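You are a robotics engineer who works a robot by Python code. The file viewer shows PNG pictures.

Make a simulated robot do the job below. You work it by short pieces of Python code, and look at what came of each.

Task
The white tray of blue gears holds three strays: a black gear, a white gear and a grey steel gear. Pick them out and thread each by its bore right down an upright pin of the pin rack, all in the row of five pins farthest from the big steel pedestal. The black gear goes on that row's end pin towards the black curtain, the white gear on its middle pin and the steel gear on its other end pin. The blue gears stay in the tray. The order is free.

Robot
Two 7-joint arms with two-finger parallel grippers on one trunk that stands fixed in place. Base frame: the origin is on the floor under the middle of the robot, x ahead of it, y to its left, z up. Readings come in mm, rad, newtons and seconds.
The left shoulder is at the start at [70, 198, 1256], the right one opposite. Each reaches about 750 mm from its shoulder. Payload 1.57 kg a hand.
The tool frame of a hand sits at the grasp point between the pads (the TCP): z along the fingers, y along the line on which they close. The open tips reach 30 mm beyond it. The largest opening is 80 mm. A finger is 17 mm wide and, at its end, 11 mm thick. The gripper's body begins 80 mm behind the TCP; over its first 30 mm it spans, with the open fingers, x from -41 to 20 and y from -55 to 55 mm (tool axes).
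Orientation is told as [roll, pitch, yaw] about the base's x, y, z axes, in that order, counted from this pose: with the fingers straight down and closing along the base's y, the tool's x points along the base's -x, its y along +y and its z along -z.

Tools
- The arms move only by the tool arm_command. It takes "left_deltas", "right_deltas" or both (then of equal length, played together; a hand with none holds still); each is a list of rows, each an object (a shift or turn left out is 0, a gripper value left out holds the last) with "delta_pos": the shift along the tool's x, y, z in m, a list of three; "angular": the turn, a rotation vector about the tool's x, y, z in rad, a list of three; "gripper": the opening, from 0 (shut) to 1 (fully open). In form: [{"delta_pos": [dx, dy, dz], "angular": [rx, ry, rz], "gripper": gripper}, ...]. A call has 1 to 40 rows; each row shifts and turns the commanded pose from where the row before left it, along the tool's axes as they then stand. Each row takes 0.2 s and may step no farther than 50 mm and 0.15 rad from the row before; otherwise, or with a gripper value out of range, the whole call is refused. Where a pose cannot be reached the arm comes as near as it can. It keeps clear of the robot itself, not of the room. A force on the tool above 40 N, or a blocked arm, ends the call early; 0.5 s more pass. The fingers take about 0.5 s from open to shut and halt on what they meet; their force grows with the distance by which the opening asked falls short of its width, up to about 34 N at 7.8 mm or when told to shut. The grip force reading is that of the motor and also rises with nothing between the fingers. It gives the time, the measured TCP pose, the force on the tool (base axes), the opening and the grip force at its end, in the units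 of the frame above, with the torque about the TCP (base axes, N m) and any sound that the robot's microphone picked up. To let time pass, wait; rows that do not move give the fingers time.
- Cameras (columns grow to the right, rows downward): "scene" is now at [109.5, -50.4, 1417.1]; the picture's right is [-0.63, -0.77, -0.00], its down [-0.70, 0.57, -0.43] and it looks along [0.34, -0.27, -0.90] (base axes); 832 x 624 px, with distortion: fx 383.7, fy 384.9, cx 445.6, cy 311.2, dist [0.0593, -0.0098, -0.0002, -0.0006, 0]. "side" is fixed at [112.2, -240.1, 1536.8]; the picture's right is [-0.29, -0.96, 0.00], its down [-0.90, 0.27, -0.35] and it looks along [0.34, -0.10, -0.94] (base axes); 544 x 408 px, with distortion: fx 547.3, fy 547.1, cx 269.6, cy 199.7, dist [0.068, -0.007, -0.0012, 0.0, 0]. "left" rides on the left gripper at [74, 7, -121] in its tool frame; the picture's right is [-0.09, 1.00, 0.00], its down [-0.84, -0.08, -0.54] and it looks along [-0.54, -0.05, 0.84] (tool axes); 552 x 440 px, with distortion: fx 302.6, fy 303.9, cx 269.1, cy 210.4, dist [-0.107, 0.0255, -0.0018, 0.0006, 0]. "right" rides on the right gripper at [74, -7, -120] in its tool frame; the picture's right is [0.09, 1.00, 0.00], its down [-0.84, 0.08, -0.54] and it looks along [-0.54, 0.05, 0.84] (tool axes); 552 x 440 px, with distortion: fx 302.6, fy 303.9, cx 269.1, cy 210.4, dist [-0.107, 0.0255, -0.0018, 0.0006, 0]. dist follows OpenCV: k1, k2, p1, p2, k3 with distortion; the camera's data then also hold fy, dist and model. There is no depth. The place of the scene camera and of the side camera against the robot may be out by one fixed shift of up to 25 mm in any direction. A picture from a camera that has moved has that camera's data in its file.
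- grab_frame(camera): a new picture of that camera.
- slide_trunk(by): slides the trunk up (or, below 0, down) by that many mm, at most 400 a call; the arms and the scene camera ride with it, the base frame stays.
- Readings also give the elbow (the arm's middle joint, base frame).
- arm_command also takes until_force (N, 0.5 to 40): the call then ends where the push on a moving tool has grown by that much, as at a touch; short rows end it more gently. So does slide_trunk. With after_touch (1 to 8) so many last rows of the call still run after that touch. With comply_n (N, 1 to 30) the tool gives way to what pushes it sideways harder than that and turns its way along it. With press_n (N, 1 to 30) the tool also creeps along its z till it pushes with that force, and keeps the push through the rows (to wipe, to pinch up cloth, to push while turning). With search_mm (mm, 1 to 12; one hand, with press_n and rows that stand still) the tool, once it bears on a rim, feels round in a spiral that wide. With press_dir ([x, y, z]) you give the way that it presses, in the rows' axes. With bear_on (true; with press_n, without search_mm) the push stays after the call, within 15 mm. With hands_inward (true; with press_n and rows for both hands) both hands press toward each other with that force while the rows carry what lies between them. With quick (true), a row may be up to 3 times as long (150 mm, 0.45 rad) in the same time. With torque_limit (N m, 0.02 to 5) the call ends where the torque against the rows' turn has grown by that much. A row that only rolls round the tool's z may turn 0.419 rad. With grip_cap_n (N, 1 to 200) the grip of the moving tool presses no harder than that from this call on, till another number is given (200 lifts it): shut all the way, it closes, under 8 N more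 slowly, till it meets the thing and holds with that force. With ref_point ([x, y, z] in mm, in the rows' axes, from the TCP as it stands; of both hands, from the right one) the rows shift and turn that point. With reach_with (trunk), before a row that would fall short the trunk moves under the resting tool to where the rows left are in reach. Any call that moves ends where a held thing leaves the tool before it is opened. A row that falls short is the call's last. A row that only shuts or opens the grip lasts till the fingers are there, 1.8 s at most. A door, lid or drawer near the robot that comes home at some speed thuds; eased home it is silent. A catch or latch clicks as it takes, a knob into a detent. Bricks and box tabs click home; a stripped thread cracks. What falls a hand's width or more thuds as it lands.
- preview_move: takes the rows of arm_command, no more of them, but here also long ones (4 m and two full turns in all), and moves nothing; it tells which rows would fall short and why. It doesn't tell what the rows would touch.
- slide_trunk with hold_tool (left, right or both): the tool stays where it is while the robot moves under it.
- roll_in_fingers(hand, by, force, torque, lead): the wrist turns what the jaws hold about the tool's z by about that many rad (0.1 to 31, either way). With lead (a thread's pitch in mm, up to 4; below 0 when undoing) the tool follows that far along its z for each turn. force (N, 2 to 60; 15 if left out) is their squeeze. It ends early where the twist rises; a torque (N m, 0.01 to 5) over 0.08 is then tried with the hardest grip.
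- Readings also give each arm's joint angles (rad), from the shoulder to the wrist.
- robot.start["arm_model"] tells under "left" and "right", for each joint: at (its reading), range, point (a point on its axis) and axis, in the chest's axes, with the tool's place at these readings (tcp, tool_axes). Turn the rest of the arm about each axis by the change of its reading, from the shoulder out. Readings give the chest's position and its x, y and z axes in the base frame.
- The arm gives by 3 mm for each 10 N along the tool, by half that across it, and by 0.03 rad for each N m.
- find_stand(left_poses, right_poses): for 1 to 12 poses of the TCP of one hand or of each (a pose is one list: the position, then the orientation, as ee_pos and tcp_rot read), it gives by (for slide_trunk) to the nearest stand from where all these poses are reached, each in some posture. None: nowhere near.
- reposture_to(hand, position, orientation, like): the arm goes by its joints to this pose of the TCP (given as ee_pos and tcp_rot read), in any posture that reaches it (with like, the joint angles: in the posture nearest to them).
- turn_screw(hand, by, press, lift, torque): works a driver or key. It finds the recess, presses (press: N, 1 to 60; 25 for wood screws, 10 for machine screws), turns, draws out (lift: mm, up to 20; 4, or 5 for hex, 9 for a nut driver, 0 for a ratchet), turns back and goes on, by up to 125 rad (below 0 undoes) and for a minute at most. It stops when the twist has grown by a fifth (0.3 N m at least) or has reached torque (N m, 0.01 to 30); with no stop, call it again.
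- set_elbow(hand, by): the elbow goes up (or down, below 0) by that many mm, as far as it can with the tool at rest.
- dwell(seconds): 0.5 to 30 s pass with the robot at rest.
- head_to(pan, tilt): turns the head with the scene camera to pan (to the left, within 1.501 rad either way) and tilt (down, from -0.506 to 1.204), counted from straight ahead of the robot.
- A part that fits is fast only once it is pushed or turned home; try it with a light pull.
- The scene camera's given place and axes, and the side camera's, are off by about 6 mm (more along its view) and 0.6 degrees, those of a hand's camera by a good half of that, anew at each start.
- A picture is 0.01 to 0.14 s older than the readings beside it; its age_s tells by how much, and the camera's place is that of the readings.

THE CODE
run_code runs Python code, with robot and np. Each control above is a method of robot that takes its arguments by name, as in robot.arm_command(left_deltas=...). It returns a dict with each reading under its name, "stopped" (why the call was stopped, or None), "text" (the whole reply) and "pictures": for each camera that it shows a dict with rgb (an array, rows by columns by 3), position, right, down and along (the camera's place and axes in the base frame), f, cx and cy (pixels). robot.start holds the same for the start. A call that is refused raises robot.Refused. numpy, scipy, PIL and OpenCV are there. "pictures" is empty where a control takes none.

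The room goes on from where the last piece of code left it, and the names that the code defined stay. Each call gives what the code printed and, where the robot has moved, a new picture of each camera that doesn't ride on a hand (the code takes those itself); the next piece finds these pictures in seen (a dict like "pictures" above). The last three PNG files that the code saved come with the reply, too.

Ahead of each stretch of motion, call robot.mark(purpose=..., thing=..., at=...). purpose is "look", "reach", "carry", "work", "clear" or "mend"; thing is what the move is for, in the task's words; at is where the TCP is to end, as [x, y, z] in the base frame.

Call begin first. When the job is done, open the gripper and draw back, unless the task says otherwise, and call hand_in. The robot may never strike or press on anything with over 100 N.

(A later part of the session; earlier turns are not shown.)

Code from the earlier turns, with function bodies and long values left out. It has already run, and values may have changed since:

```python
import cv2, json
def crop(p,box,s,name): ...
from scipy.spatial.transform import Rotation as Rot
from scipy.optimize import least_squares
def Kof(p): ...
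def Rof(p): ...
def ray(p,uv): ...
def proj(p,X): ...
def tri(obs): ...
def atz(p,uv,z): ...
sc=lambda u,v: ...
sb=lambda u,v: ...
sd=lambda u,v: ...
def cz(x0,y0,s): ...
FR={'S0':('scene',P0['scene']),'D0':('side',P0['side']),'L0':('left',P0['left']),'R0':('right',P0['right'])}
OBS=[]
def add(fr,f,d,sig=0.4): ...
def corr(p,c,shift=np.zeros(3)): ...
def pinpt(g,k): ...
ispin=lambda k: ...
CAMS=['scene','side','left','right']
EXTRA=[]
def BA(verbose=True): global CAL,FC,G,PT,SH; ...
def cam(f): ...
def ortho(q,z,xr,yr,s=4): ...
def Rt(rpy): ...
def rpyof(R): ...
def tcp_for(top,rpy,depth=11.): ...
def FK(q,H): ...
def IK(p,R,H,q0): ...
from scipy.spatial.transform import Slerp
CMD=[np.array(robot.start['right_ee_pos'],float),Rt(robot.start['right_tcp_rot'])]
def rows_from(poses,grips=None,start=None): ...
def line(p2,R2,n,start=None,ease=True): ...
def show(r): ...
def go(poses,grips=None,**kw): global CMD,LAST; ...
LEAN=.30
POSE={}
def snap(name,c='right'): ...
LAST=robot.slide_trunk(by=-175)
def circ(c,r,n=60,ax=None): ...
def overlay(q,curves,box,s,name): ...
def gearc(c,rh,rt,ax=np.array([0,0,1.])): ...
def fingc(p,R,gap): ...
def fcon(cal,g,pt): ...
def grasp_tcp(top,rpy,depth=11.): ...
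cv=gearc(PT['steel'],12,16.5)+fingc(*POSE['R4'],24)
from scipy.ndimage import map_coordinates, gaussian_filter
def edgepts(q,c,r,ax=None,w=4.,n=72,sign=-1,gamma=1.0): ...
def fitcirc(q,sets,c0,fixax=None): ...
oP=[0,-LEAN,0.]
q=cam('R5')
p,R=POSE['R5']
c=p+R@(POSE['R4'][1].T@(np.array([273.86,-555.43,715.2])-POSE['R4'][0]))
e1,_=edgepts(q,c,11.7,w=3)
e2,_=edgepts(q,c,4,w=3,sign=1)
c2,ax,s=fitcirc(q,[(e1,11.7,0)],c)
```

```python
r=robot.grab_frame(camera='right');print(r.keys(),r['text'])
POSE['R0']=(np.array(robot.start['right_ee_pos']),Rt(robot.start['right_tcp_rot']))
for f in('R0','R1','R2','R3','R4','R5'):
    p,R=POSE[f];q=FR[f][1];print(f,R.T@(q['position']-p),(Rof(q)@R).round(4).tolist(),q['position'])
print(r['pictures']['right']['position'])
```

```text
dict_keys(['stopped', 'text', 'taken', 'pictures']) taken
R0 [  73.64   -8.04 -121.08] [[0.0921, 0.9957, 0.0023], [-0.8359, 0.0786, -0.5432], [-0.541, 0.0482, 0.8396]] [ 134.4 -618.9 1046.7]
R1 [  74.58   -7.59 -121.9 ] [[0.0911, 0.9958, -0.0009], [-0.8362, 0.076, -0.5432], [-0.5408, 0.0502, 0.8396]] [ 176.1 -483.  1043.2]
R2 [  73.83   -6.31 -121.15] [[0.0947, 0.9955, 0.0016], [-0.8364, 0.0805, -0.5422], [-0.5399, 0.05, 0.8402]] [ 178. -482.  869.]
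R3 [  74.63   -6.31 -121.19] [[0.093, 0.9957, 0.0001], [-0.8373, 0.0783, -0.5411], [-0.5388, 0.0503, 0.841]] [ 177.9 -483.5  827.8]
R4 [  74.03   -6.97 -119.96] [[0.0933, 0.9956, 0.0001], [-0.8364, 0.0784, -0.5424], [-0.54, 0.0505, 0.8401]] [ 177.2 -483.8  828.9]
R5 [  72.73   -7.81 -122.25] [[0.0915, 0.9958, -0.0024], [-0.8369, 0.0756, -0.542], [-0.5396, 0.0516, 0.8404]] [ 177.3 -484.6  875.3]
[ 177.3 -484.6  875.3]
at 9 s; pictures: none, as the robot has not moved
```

```python
fs=('R0','R1','R2','R3','R4','R5')
TCT=np.array([73.9,-7.1,-120.8]);RCT=Rot.from_matrix([Rof(FR[f][1])@POSE[f][1] for f in fs]).mean().as_matrix()
def fuse(f):
    p,R=POSE[f];q=dict(FR[f][1])
    Rm=Rot.from_matrix([R,Rof(q).T@RCT]).mean().as_matrix()
    pm=(p+q['position']-Rm@TCT)/2
    q['position']=pm+Rm@TCT;q['right'],q['down'],q['along']=RCT@Rm.T
    FR[f]=('right',q);POSE[f]=(pm,Rm)
for f in fs: fuse(f)
def snap(name,c='right'):
    r=robot.grab_frame(camera=c);FR[name]=(c,r['pictures'][c]);POSE[name]=(np.array(LAST['right_ee_pos']),Rt(LAST['right_tcp_rot']))
    if c=='right': fuse(name)
def bore(fr,k,uv=None):
    q=cam(fr);c=PT[k] if uv is None else atz(q,uv,PT[k][2])
    q2=dict(q);q2['rgb']=np.repeat(q['rgb'].max(-1,keepdims=True),3,-1)
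    for it in range(2):
        e,_=edgepts(q2,c,4,w=2.5,sign=1,n=36)
        P=np.array([atz(q,u,c[2]) for u in e])
        s=least_squares(lambda x:np.linalg.norm(P[:,:2]-x[:2],axis=1)-x[2],np.r_[c[:2],4],loss='soft_l1',f_scale=.1);c=np.r_[s.x[:2],c[2]]
    print(fr,k,proj(q,c),'r',round(s.x[2],2),'sd',round(np.std(s.fun),2));return proj(q,c)
OBS[:]=[o for o in OBS if o[0]!='R3']
for fr,ks in (('R3',['steel','white','F','A']),('R4',['white','F','A','B']),('R5',['white','F','A','B','E'])):
    for k in ks: OBS.append((fr,k,bore(fr,k),.25))
import inspect
def BA(verbose=True,only=None):
    global CAL,PT,G,SH,FC
    names=sorted({k for _,k,_,_ in OBS if not ispin(k) and sum(o[1]==k for o in OBS)>1})
    X0=[PT[n] if n in PT else tri([(cam(f),uv) for f,k,uv,_ in OBS if k==n])[0] for n in names]
    byf={f:[o for o in OBS if o[0]==f and (ispin(o[1]) or o[1] in names)] for f in FR}
    frs=[f for f in FR if byf[f]];sc_=np.r_[1,1,1,.001,.001,.001]
    x0=np.r_[np.concatenate([CAL[c]/sc_ for c in CAMS]),SH,G,np.ravel(X0),np.concatenate([FC.get(f,np.zeros(6))/sc_ for f in frs])]
    def un(x):
        cal={c:x[6*i:6*i+6]*sc_ for i,c in enumerate(CAMS)}
        n=36+3*len(names)
        return cal,x[24:27],x[27:36],dict(zip(names,x[36:n].reshape(-1,3))),dict(zip(frs,x[n:].reshape(-1,6)*sc_))
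    def res(x,det=False):
        cal,sh,g,pt,fc=un(x);r=[];dd={};pp={}
        for f in frs:
            c,p=FR[f];q=corr(p,cal[c]+fc[f],sh if c in('scene','side') else np.zeros(3))
            for o in byf[f]:
                if o[1] not in pp: pp[o[1]]=pinpt(g,o[1]) if ispin(o[1]) else pt[o[1]]
            e=np.atleast_2d(proj(q,[pp[o[1]] for o in byf[f]]))-np.array([o[2] for o in byf[f]]);dd[f]=e
            r.append((e/np.array([o[3] for o in byf[f]])[:,None]).ravel())
        if det: return dd
        for c in CAMS: r.append(cal[c]/(np.r_[4,4,6,.007,.007,.007] if c in('scene','side') else np.r_[2.5,2.5,3.5,.005,.005,.005]))
        r.append(sh/12)
        for f in frs: r.append(fc[f]/np.r_[.45,.45,.45,.001,.001,.001])
        for fn in EXTRA: r.append(fn(cal,g,pt))
        return np.concatenate(r)
    s=least_squares(res,x0,loss='soft_l1',f_scale=2.,x_scale='jac',max_nfev=8)
    CAL,SH,G,PT,FC=un(s.x)
    for f,e in res(s.x,True).items():
        if only is None or f in only: print(f,'rms %.2f'%np.sqrt((e**2).mean()),FC[f]/sc_,[(byf[f][i][1],e[i].round(1)) for i in range(len(e)) if np.abs(e[i]).max()>0.8])
    print('right',CAL['right']/sc_,'grid',G)
    for k in('t01','t03','t05'): print(k,pinpt(G,k))
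    for k in('steel','white','black'): print(k,PT[k])
BA()
def toolof(f):
    # tool pose that goes with the fitted camera pose of frame f
    q=cam(f);c=CAL['right'];Rn=Rot.from_rotvec(c[3:]).as_matrix().T@Rof(q)
    R=Rn.T@RCT;return q['position']-Rn.T@c[:3]-R@TCT,R
q=cam('R3');e1,_=edgepts(q,PT['steel'],11.7,w=3);P=np.array([atz(q,u,PT['steel'][2]) for u in e1]);RH=np.median(np.linalg.norm(P-PT['steel'],axis=1));print('hub r',RH)
for f in('R3','R4','R5'):
    q=cam(f);p,R=toolof(f);c=atz(q,(272,198.6),p[2]-18.5)
    e1,_=edgepts(q,c,RH,w=3);c,ax,s=fitcirc(q,[(e1,RH,0)],c);print(f,p,c,np.round(ax,3).tolist(),s,'tool',R.T@(c-p))
```

```text
R3 steel [272.06 198.12] r 4.07 sd 0.1
R3 white [372.38 223.72] r 3.62 sd 0.27
R3 F [419.23 129.69] r 3.8 sd 0.11
R3 A [403.21 232.84] r 3.68 sd 0.31
R4 white [371.71 221.25] r 3.7 sd 0.15
R4 F [419.01 127.88] r 3.74 sd 0.1
R4 A [402.91 230.8 ] r 3.67 sd 0.17
R4 B [203.38 205.06] r 3.7 sd 0.21
R5 white [358.85 167.64] r 3.84 sd 0.12
R5 F [400.2   92.74] r 3.78 sd 0.06
R5 A [389.61 187.95] r 3.58 sd 0.16
R5 B [212.44 162.16] r 3.71 sd 0.11
R5 E [289.17 232.99] r 3.3 sd 0.29
S0 rms 0.17 [-0.04  0.08 -0.12  0.22 -0.03  0.26] []
D0 rms 0.16 [ 0.   -0.02 -0.01 -0.12 -0.11 -0.03] []
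L0 rms 0.21 [-0.05  0.   -0.05  0.04 -0.28 -0.05] []
R0 rms 0.22 [ 0.11  0.13 -0.14  0.34 -0.28 -0.09] []
R1 rms 0.17 [ 0.28 -0.25  0.05 -0.51 -0.69  0.31] []
R2 rms 0.23 [ 0.09  0.11 -0.05 -0.03  0.41  0.28] []
S2 rms 0.15 [ 0.02 -0.06  0.14 -0.22  0.01 -0.26] []
R3 rms 0.10 [-0.29 -0.59 -0.06 -0.61  0.05 -0.03] []
R4 rms 0.11 [-0.22 -0.03  0.13  0.09  0.56  0.21] []
R5 rms 0.08 [ 0.08  0.61  0.1   0.75 -0.01 -0.6 ] []
right [-1.06 -3.33  0.75 -0.81  3.53  1.96] grid [ 515.49 -238.16  632.22   -2.36   64.7    77.88  169.68  248.46  101.51]
t01 [ 607.19 -146.86  733.73]
t03 [ 515.49 -238.16  733.73]
t05 [ 423.79 -329.46  733.73]
steel [ 269.21 -551.47  718.76]
white [ 318.7  -516.09  718.46]
black [ 429.67 -571.25  688.94]
hub r 11.446312851472587
R3 [ 263.55 -546.68  733.67] [ 269.23 -551.57  718.83] [0.001, 0.012, 1.0] 0.07993125472309398 tool [-2.8  -0.14 16.39]
R4 [ 263.2  -546.78  735.69] [ 271.23 -553.33  719.09] [-0.005, 0.004, 1.0] 0.09376767909716724 tool [-4.99  0.09 18.93]
R5 [ 263.66 -546.88  781.04] [ 271.51 -553.26  764.63] [-0.003, -0.004, 1.0] 0.08884464829200954 tool [-4.86  0.1  18.65]
at 9 s; pictures: none, as the robot has not moved
```

```python
GT=np.array([-4.9,0.1,18.8])
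def arc(p2,R2,n,zmid,k0=.0,k1=.0):
    p,R=CMD;p2=np.array(p2);sl=Slerp([0,1],Rot.from_matrix([R,R2]))
    a=p+(p2-p)*k0;a[2]=zmid[0];b=p2+(p-p2)*k1;b[2]=zmid[1]
    t=np.linspace(0,1,400)[:,None];B=(1-t)**3*p+3*(1-t)**2*t*a+3*(1-t)*t*t*b+t**3*p2
    L=np.r_[0,np.cumsum(np.linalg.norm(np.diff(B,axis=0),axis=1))];L/=L[-1];out=[]
    for i in range(1,n+1):
        u=i/n;u=min(1,.4*u+.6*(.5-.5*np.cos(np.pi*u)))
        out.append((np.array([np.interp(u,L,B[:,j]) for j in range(3)]),sl(u).as_matrix()))
    return out
RP=Rt(oP)
ph=pinpt(G,'t01')+[0,0,30+25]-RP@GT
path=arc(ph,RP,17,(840,825),.15,.1)
print(np.array([p+R@GT-[0,0,30] for p,R in path]))
pv=robot.preview_move(right_deltas=rows_from(path))['text'];print(pv)
if 'every row' in pv:
    go(path);snap('R6');snap('S6','scene')
    crop(FR['R6'][1],(0,0,552,440),2,'a.png')
    pins=lambda:[np.array([pinpt(G,'b%d%d'%(r,c)),pinpt(G,'t%d%d'%(r,c))]) for r in range(4) for c in range(1,6)]
    overlay(cam('R6'),pins(),(100,20,340,240),5,'b.png')
```

```text
[[ 280.39 -544.42  741.19]
 [ 292.61 -529.68  749.  ]
 [ 308.44 -510.57  756.05]
 [ 327.47 -487.57  762.09]
 [ 349.23 -461.25  767.04]
 [ 373.17 -432.25  770.87]
 [ 398.7  -401.28  773.61]
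 [ 425.2  -369.1   775.32]
 [ 452.01 -336.49  776.07]
 [ 478.47 -304.25  775.95]
 [ 503.95 -273.18  775.05]
 [ 527.85 -244.    773.5 ]
 [ 549.62 -217.39  771.38]
 [ 568.78 -193.93  768.81]
 [ 584.96 -174.11  765.86]
 [ 597.85 -158.32  762.57]
 [ 607.19 -146.86  758.73]]
every row is in reach
cmd [ 596.95 -146.96  805.24] [0.0, -0.3, -0.0]
t 13.1 stopped None pos [597.4, -145.4, 804.2] rot [0.0, -0.301, -0.004] F [0.9, 0.2, -0.8] T [-0.01, 0.0, 0.01] gap 23.4 grip 31.2 q [0.866, 0.318, -0.784, 1.377, 0.595, -1.606, 0.644] chest [3.3, -0.3, 1080.2]
at 13 s; pictures: scene, side, a.png, b.png
```

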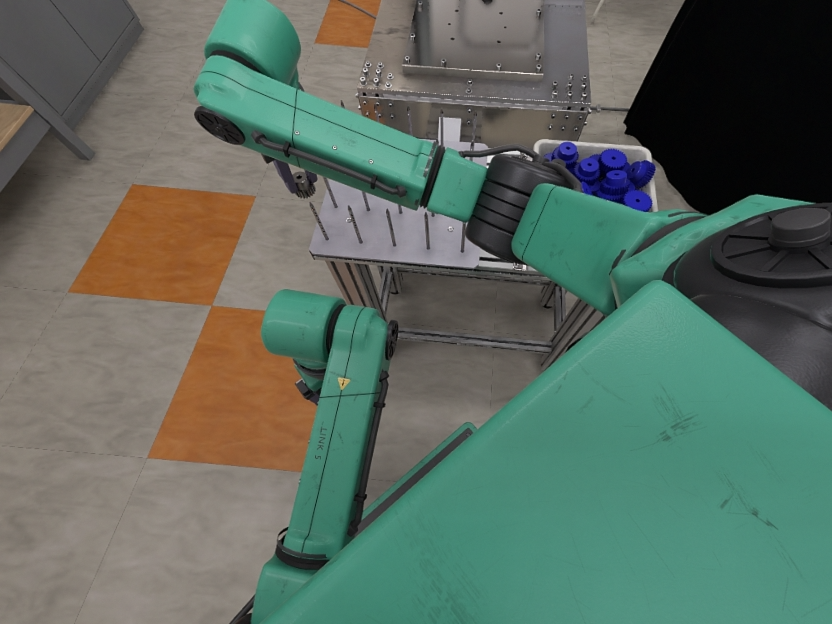

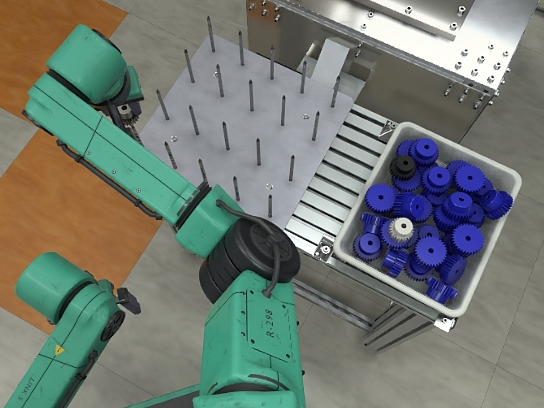

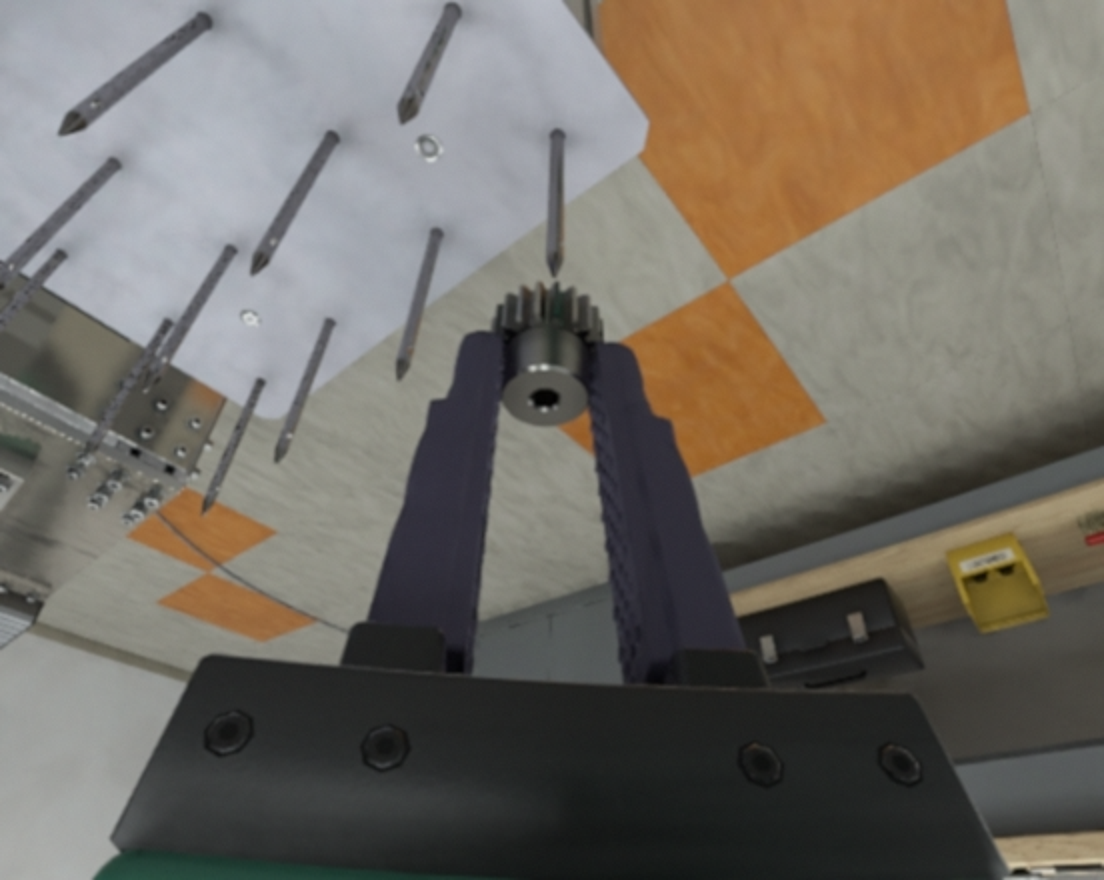

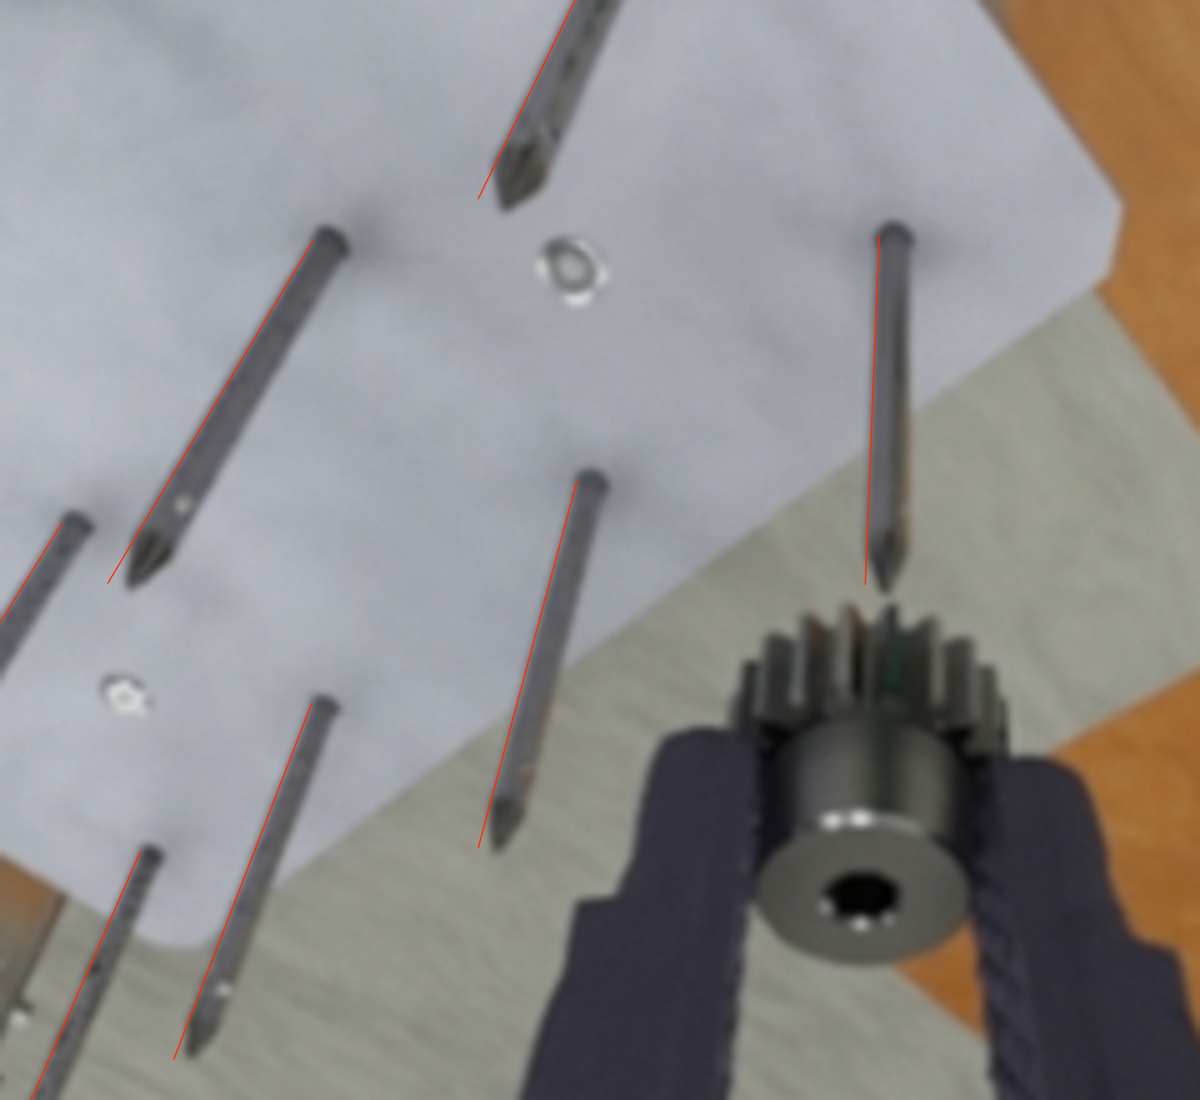

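```python
add('R6',cz(100,20,5),{'b01':(893,240),'t01':(884,596),'t02':(503,213),'b12':(329,245),'t12':(129,590),'b11':(591,485),'t11':(496,855),'b21':(324,708),'t21':(189,1060),'b22':(77,525),'b31':(151,856),'s3':(572,270),'s4':(126,696)},.35)
add('R6',cz(0,0,2),{'b02':(453,11),'b03':(204,21),'t03':(58,134),'b13':(114,164),'b23':(60,256)},.6)
BA(only=['R6','R1','R2','R3','L0','D0'])
def pnp(f,st=3.,sr=.002):
    c,p=FR[f];ob=[o for o in OBS if o[0]==f and (ispin(o[1]) or o[1] in PT)];X=[pinpt(G,o[1]) if ispin(o[1]) else PT[o[1]] for o in ob]
    sc_=np.r_[1,1,1,.001,.001,.001]
    def res(x): return np.r_[((proj(corr(p,CAL[c]+x*sc_),X)-np.array([o[2] for o in ob]))/np.array([o[3] for o in ob])[:,None]).ravel(),x[:3]/st,x[3:]*.001/sr]
    s=least_squares(res,np.zeros(6));FC[f]=s.x*sc_;print('pnp',s.x,np.sqrt(np.mean(s.fun**2)))
for i in range(2):
    p,R=toolof('R6');print('tool',p,'gear top',p+R@GT,'pin-gear',pinpt(G,'t01')-(p+R@GT))
    if i==0: pnp('R6')
q=cam('R6');c=p+R@GT
overlay(q,pins()+gearc(c,RH,16.2),(200,40,350,230),6,'a.png')
overlay(cam('S6'),pins()+gearc(c,RH,16.2),(270,150,370,250),10,'b.png')
FR['D6']=('side',seen['side']);overlay(cam('D6'),pins()+gearc(c,RH,16.2),(90,75,190,175),10,'c.png')
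```

```text
D0 rms 0.16 [-0.01 -0.02 -0.05 -0.13 -0.1  -0.02] []
L0 rms 0.22 [-0.04  0.01 -0.06  0.05 -0.29 -0.01] []
R1 rms 0.18 [ 0.29 -0.23  0.05 -0.47 -0.71  0.27] []
R2 rms 0.22 [ 0.1   0.11 -0.04 -0.01  0.39  0.26] []
R3 rms 0.10 [-0.28 -0.59 -0.06 -0.59  0.04 -0.04] []
R6 rms 31.93 [-1.96 -0.32 -0.86 -0.66  3.39 -0.4 ] [('t01', array([ 0.4, -0.9])), ('t02', array([ 0.2, -0.9])), ('b31', array([ 0.9, -0.3])), ('s4', array([0.8, 0.4])), ('b03', array([ 55.9, -83.6])), ('t03', array([  61.4, -113.9])), ('b13', array([ 44.7, -70.9])), ('b23', array([ 27.3, -45.5]))]
right [-1.08 -3.35  0.67 -0.85  3.58  1.87] grid [ 515.57 -238.11  632.25   -2.36   64.76   77.87  169.66  248.49  101.57]
t01 [ 607.33 -146.72  733.82]
t03 [ 515.57 -238.11  733.82]
t05 [ 423.81 -329.51  733.82]
steel [ 269.2  -551.48  718.75]
white [ 318.69 -516.09  718.45]
black [ 429.68 -571.25  688.94]
tool [ 596.85 -148.35  804.12] gear top [ 607.09 -148.35  787.61] pin-gear [  0.24   1.64 -53.79]
pnp [  8.11 -11.91 -22.    67.44  27.23 -93.07] 39.61649663037047
tool [ 578.57 -143.3   816.2 ] gear top [ 589.88 -143.13  800.4 ] pin-gear [ 17.45  -3.59 -66.58]
at 13 s; pictures: a.png, b.png, c.png
```

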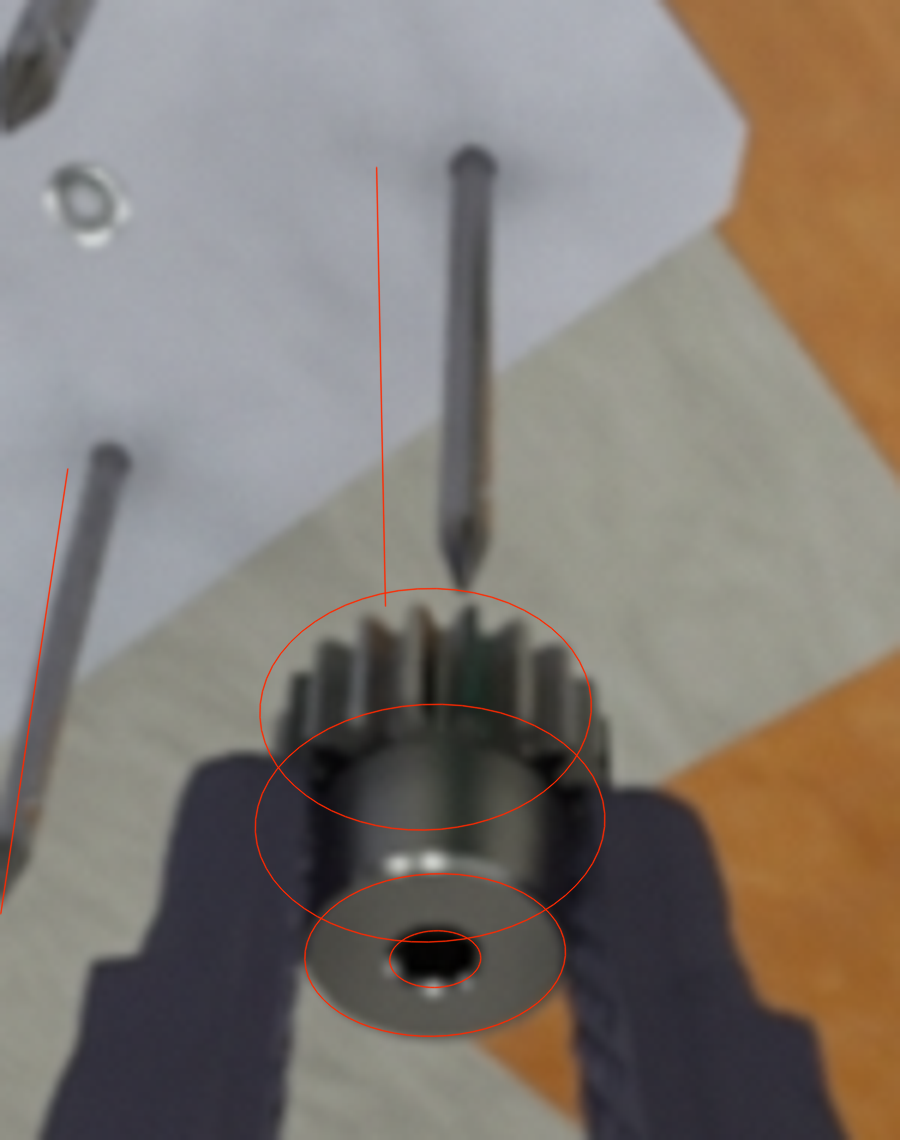

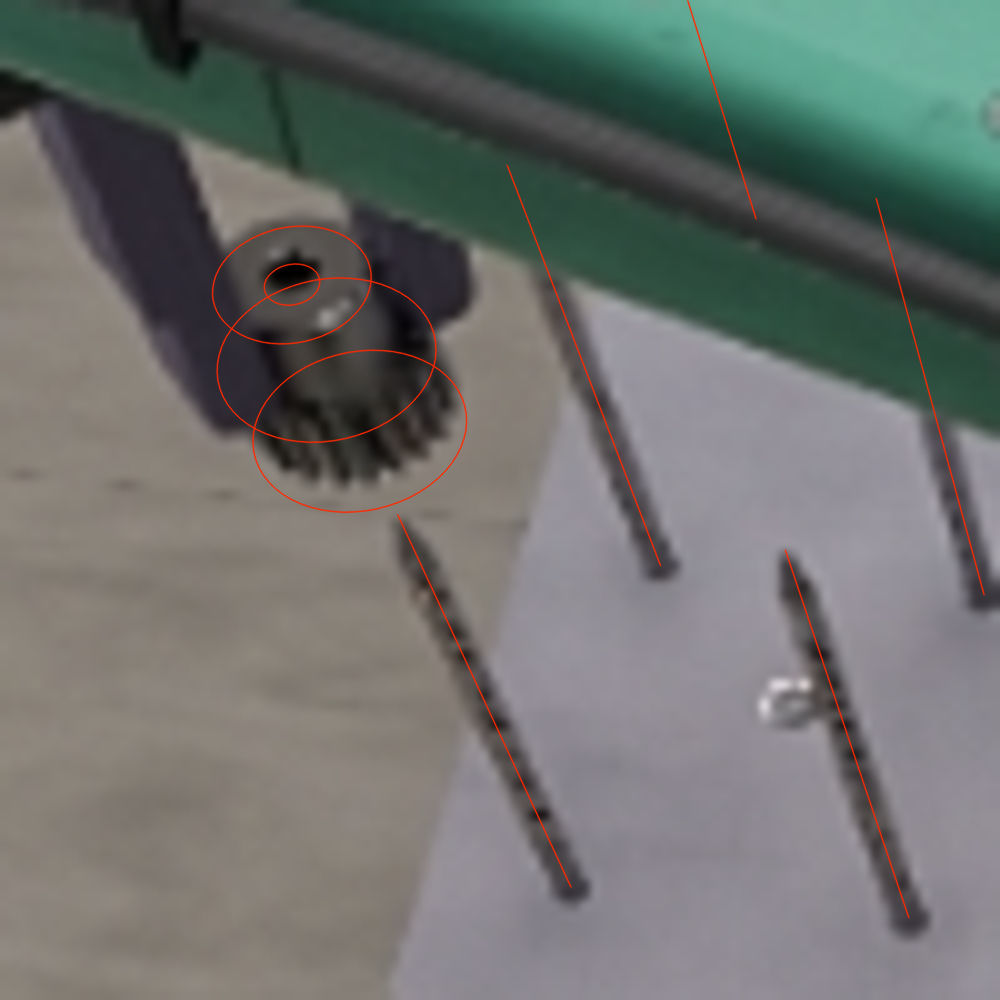

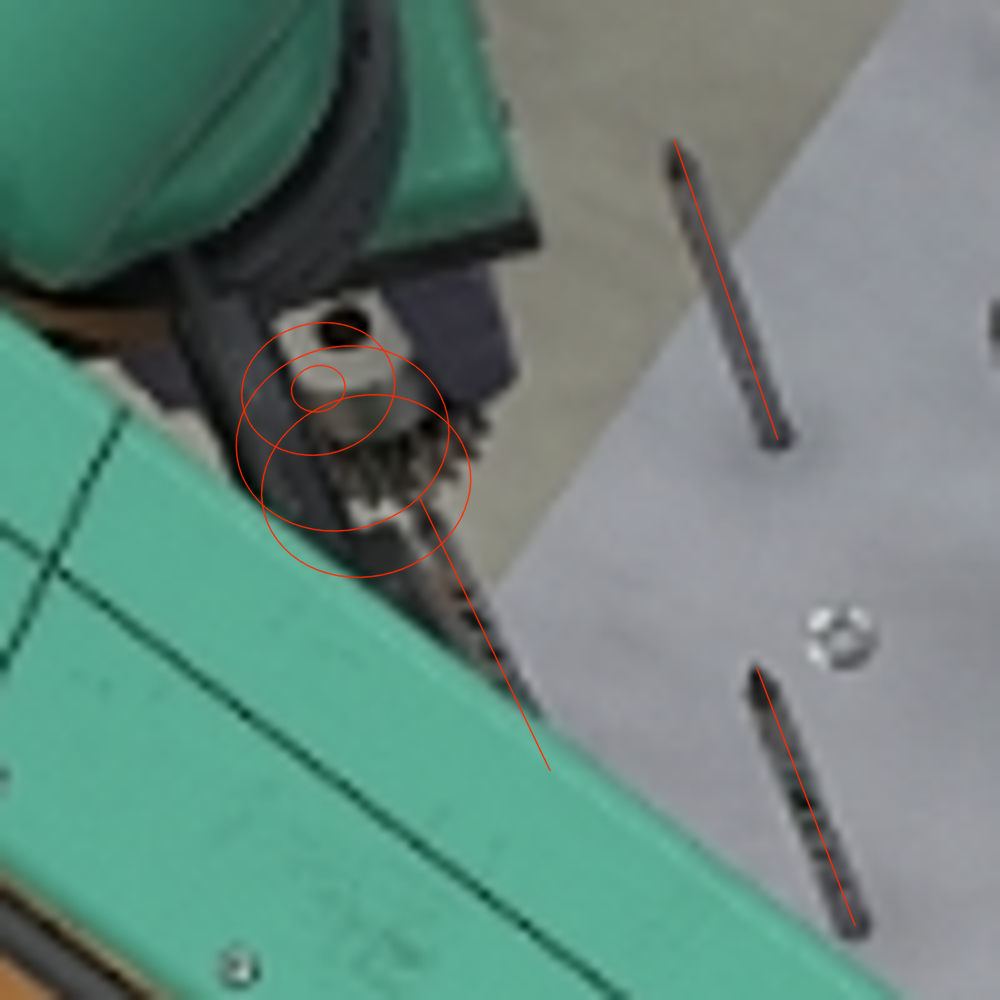

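```python
m={'b03':'b13','t03':'t13','b13':'b23','b23':'b33'}
OBS[:]=[(o[0],m.get(o[1],o[1]),o[2],o[3]) if o[0]=='R6' else o for o in OBS]
FC['R6']=np.zeros(6)
BA(only=['R6','R1','R2','R3','L0','D0'])
for i in range(2):
    p,R=toolof('R6');print('tool',p,'gear top',p+R@GT,'pin-gear',pinpt(G,'t01')-(p+R@GT))
    if i==0: pnp('R6')
q=cam('R6');c=p+R@GT
overlay(q,pins()+gearc(c,RH,16.2),(200,40,350,230),6,'a.png')
overlay(cam('S6'),pins()+gearc(c,RH,16.2),(270,150,370,250),10,'b.png')
overlay(cam('D6'),pins()+gearc(c,RH,16.2),(90,75,190,175),10,'c.png')
```

```text
D0 rms 0.17 [-0.02 -0.02 -0.11 -0.13 -0.08 -0.01] []
L0 rms 0.22 [-0.02  0.01 -0.08  0.05 -0.32  0.02] []
R1 rms 0.18 [ 0.31 -0.2   0.05 -0.4  -0.76  0.21] []
R2 rms 0.23 [ 0.11  0.13 -0.04  0.04  0.35  0.24] []
R3 rms 0.10 [-0.27 -0.58 -0.05 -0.56  0.02 -0.06] []
R6 rms 0.50 [-1.94 -0.23 -0.63 -0.59  2.62  0.55] [('t01', array([ 0.5, -0.9])), ('t02', array([ 0.3, -1. ])), ('t13', array([0.8, 0.7])), ('b33', array([ 0.9, -0.8]))]
right [-1.11 -3.36  0.58 -0.87  3.63  1.93] grid [ 515.63 -238.02  632.24   -2.36   64.8    77.82  169.65  248.6   101.6 ]
t01 [ 607.46 -146.57  733.84]
t03 [ 515.63 -238.02  733.84]
t05 [ 423.81 -329.48  733.84]
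steel [ 269.18 -551.49  718.74]
white [ 318.69 -516.09  718.44]
black [ 429.7  -571.25  688.94]
tool [ 597.07 -148.2   804.04] gear top [ 607.31 -148.2   787.54] pin-gear [  0.14   1.63 -53.69]
pnp [-2.07 -0.87 -0.72  0.97  0.6   1.39] 0.7588394911985766
tool [ 596.71 -148.09  803.78] gear top [ 606.98 -148.05  787.28] pin-gear [  0.48   1.49 -53.44]
at 13 s; pictures: a.png, b.png, c.png
```

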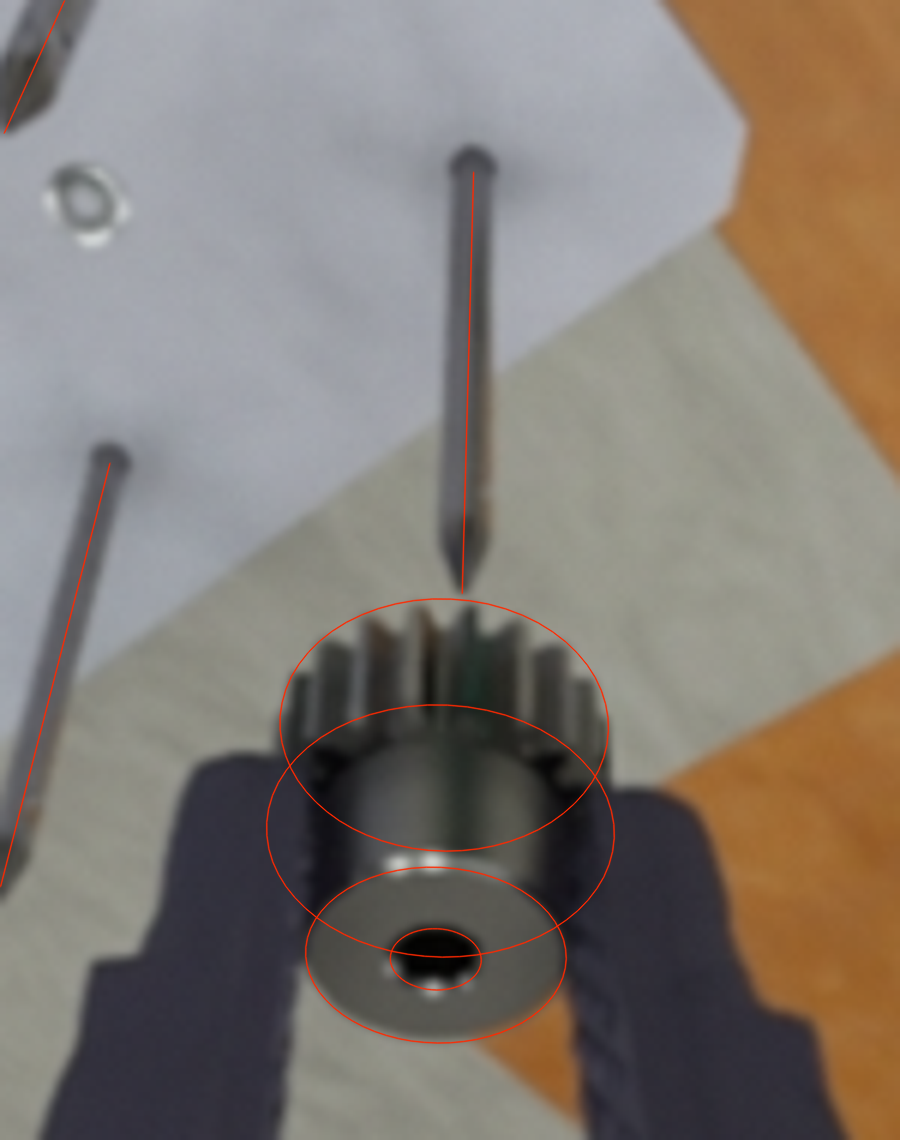

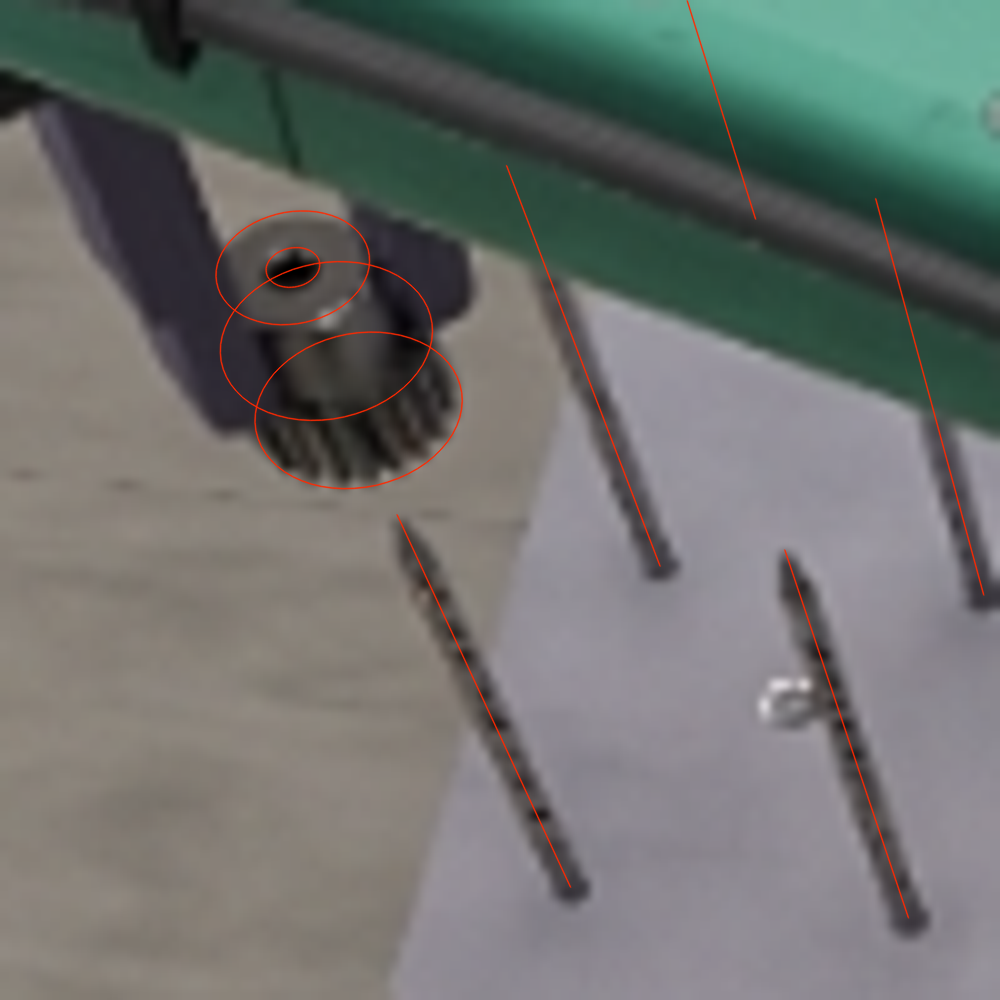

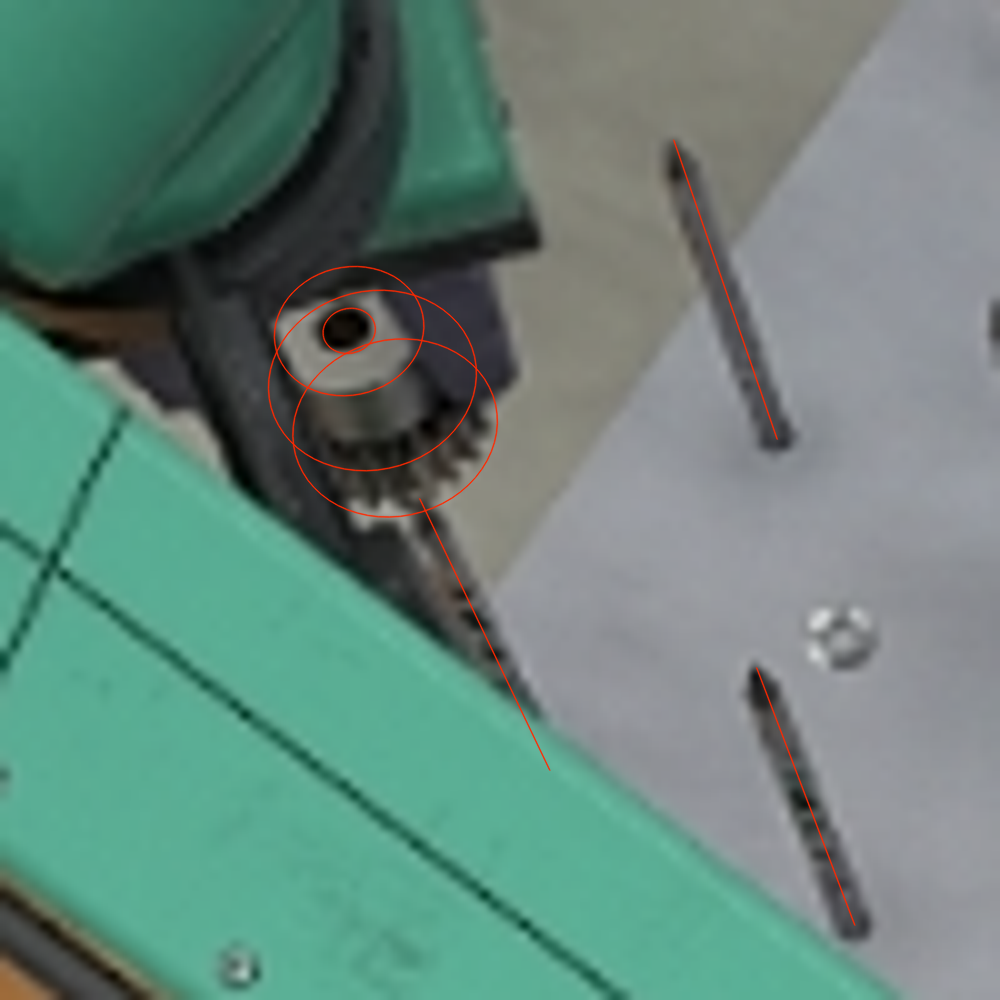

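```python
def down(d,lat=(0,0),step=5.):
    n=int(np.ceil(d/step));p,R=CMD
    return [(p+np.r_[np.array(lat)*min(1,(i+1)/2),-d*(i+1)/n],R) for i in range(n)]
robot.mark(purpose='carry',thing='grey steel gear',at=[float(v) for v in CMD[0]+[.4,1.5,-125]])
r=go(down(62,(.4,1.5)),until_force=7)
snap('R7');crop(FR['R7'][1],(180,60,360,260),5,'a.png')
```

```text
cmd [ 597.35 -145.46  743.24] [0.0, -0.3, -0.0]
t 16.9 stopped None pos [598.8, -145.4, 742.7] rot [0.002, -0.301, -0.004] F [0.3, 1.1, -0.7] T [-0.03, -0.02, 0.05] gap 23.4 grip 30.9 q [0.798, 0.291, -0.826, 1.26, 0.552, -1.442, 0.63] chest [3.2, -0.2, 1080.2]
at 17 s; pictures: scene, side, a.png
```

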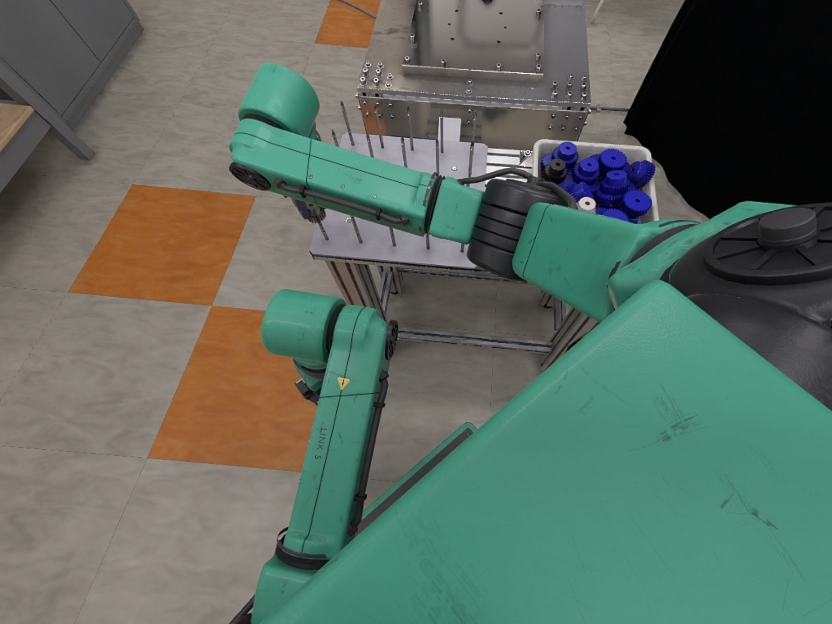

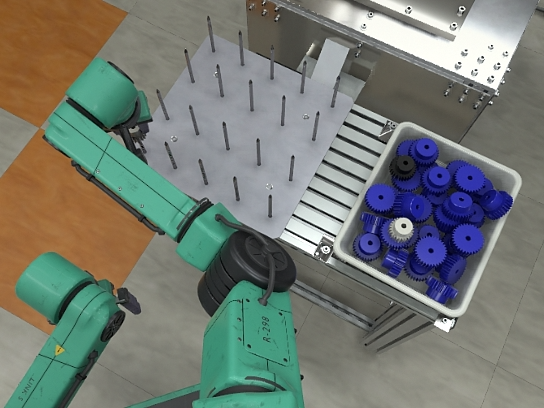

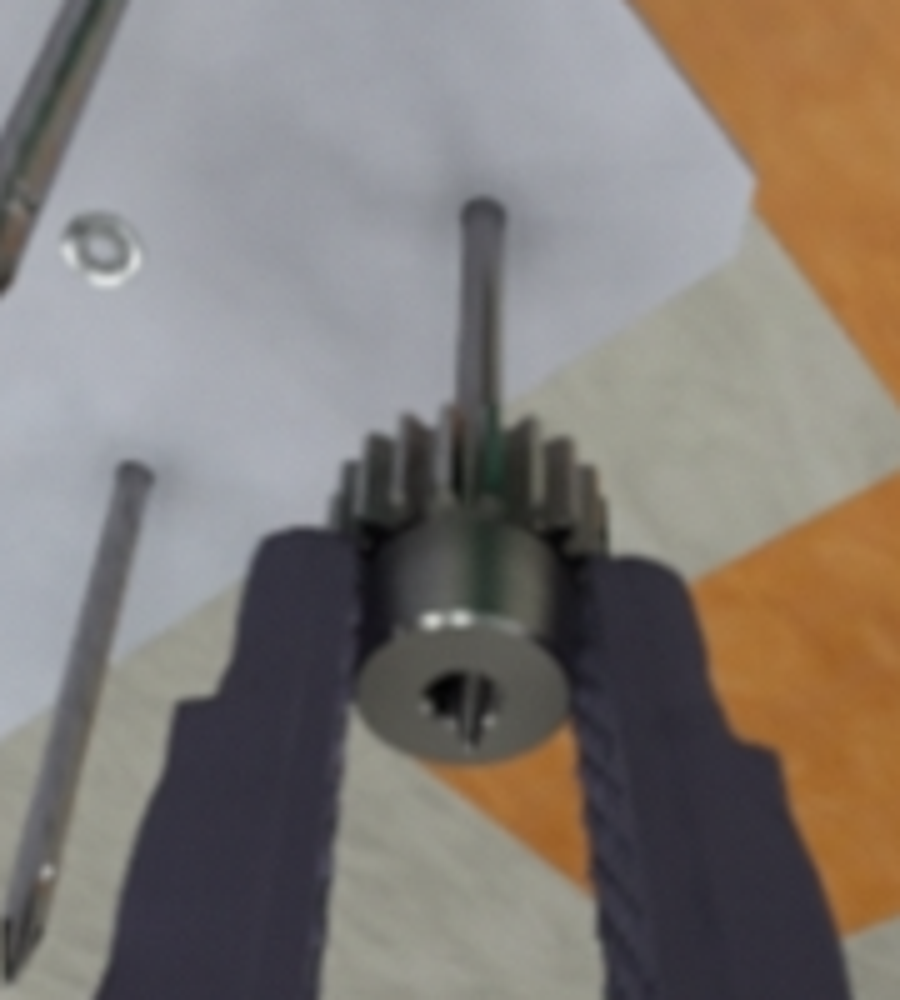

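```python
def seat(d,lat=(0,0)):
    ps=down(d-5,lat);p,R=ps[-1]
    return ps+[(p+[0,0,-1.5*(i+1)],R) for i in range(6)]
r=go(seat(63,(0,.5)),until_force=5);print(r['text'])
snap('R8');crop(FR['R8'][1],(0,0,552,440),2,'a.png')
```

```text
cmd [ 597.35 -144.96  676.24] [0.0, -0.3, -0.0]
t 20.8 stopped None pos [598.2, -144.9, 677.6] rot [0.001, -0.301, -0.004] F [-0.9, 0.0, -0.5] T [0.01, 0.05, 0.0] gap 23.4 grip 31.3 q [0.766, 0.227, -0.878, 1.042, 0.52, -1.241, 0.606] chest [3.0, -0.3, 1080.2]
time: 20.8
left_ee_pos: [329.6, -29.2, 672.4]
left_tcp_rot: [0.002, 0.002, 0.001]
left_force: [-0.1, -1.2, 0.1]
left_wrist_torque: [0.0, 0.0, 0.02]
left_finger_gap: 80.0
left_grip_force: 0.0
left_joint angles: [0.049, -0.115, -0.866, 1.712, -0.038, -1.833, 0.86]
left_elbow: [97.0, 147.0, 835.1]
right_ee_pos: [598.2, -144.9, 677.6]
right_tcp_rot: [0.001, -0.301, -0.004]
right_force: [-0.9, 0.0, -0.5]
right_wrist_torque: [0.01, 0.05, 0.0]
right_finger_gap: 23.4
right_grip_force: 31.3
right_joint angles: [0.766, 0.227, -0.878, 1.042, 0.52, -1.241, 0.606]
right_elbow: [255.5, -232.1, 910.5]
right joints allow a turn about the tool's z of: [2.793, -3.84]
trunk travel left (down, up): [-654.0, 286.0]
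chest position: [3.0, -0.3, 1080.2]
chest axes: [[1.0, -0.0001, -0.0024], [0.0001, 1.0, 0.0006], [0.0024, -0.0006, 1.0]]
head pan, tilt: [-0.686, 1.121]
at 21 s; pictures: scene, side, a.png
```

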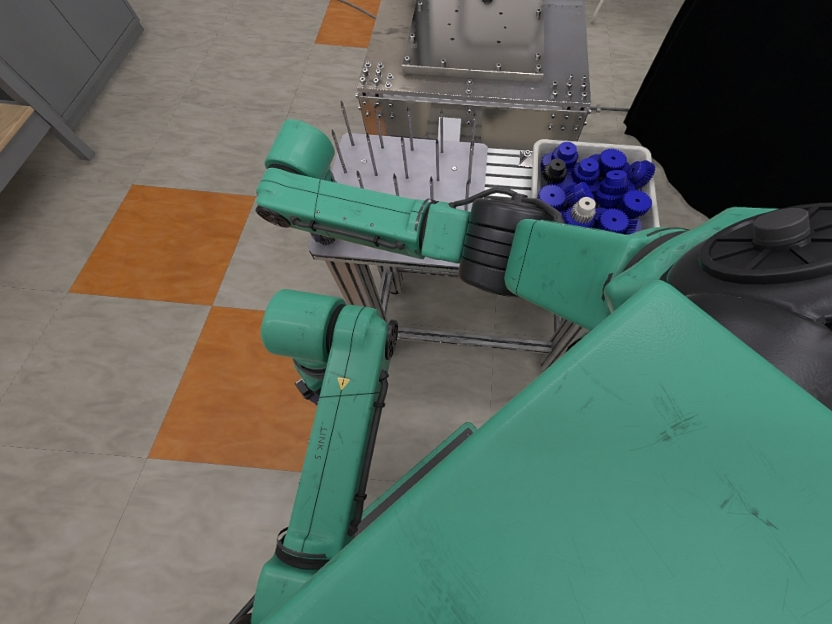

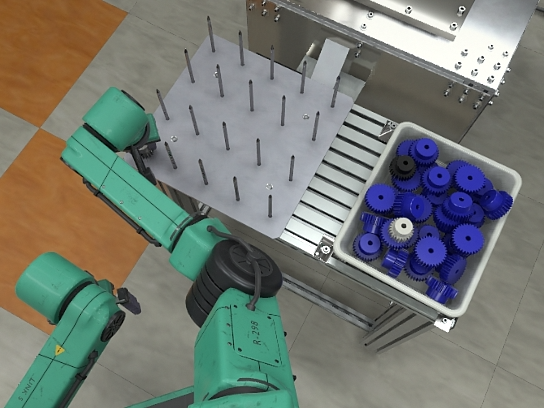

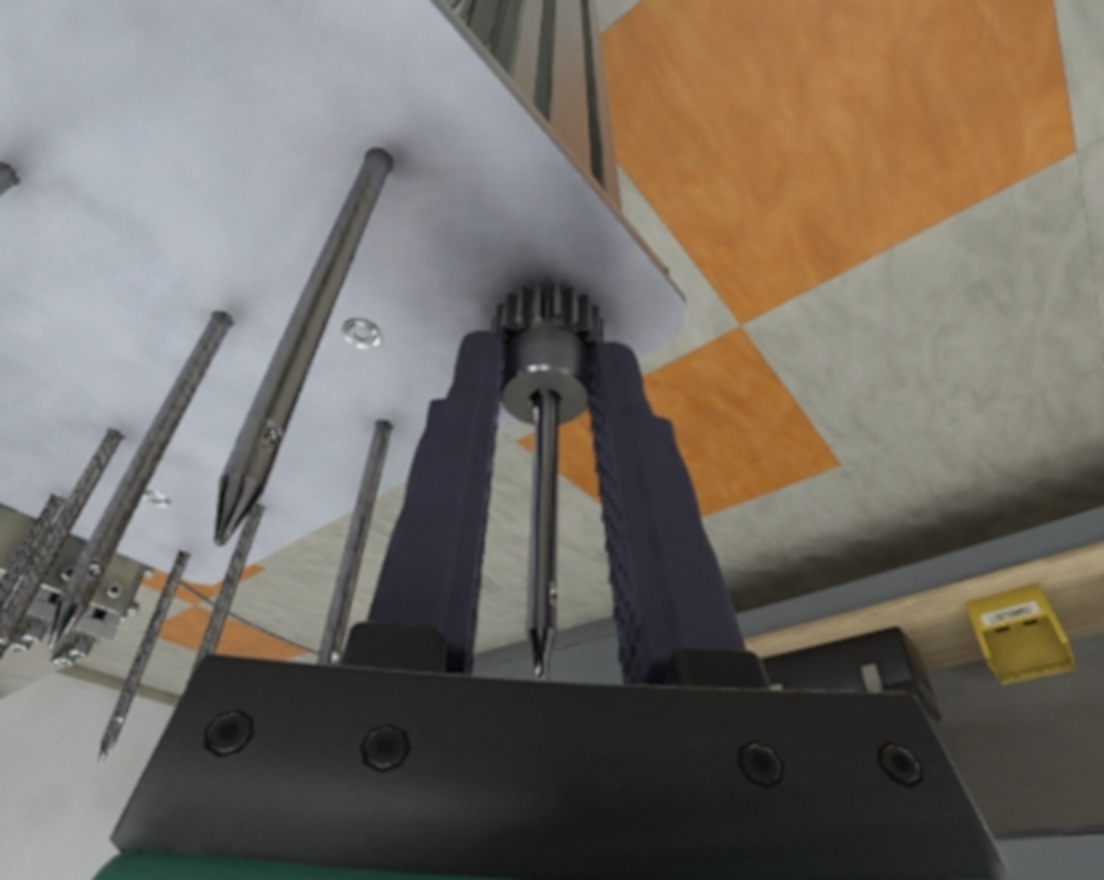

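```python
add('R8',cz(0,0,2),{'b02':(378,161),'t02':(219,546),'b12':(222,319),'b11':(384,427),'s3':(362,333),'b22':(116,434),'b31':(184,554),'t01':(539,679),'t12':(53,650)},.6)
pnp('R8');p,R=toolof('R8');print(p,p+R@GT-[0,0,30]-pinpt(G,'b01'))
overlay(cam('R8'),pins()+gearc(p+R@GT,RH,16.2),(80,50,380,350),4,'a.png')
```

```text
pnp [-2.54 -0.24 -0.36  1.58  0.42 -0.51] 0.6266389200798229
[ 597.98 -147.46  678.39] [ 0.79 -0.84 -0.35]
code11:18: RuntimeWarning: invalid value encountered in cast
  else: cv2.polylines(im,[np.round(uv*8).astype(np.int32)],False,(255,40,0),1,cv2.LINE_AA,3)
at 21 s; pictures: a.png
```

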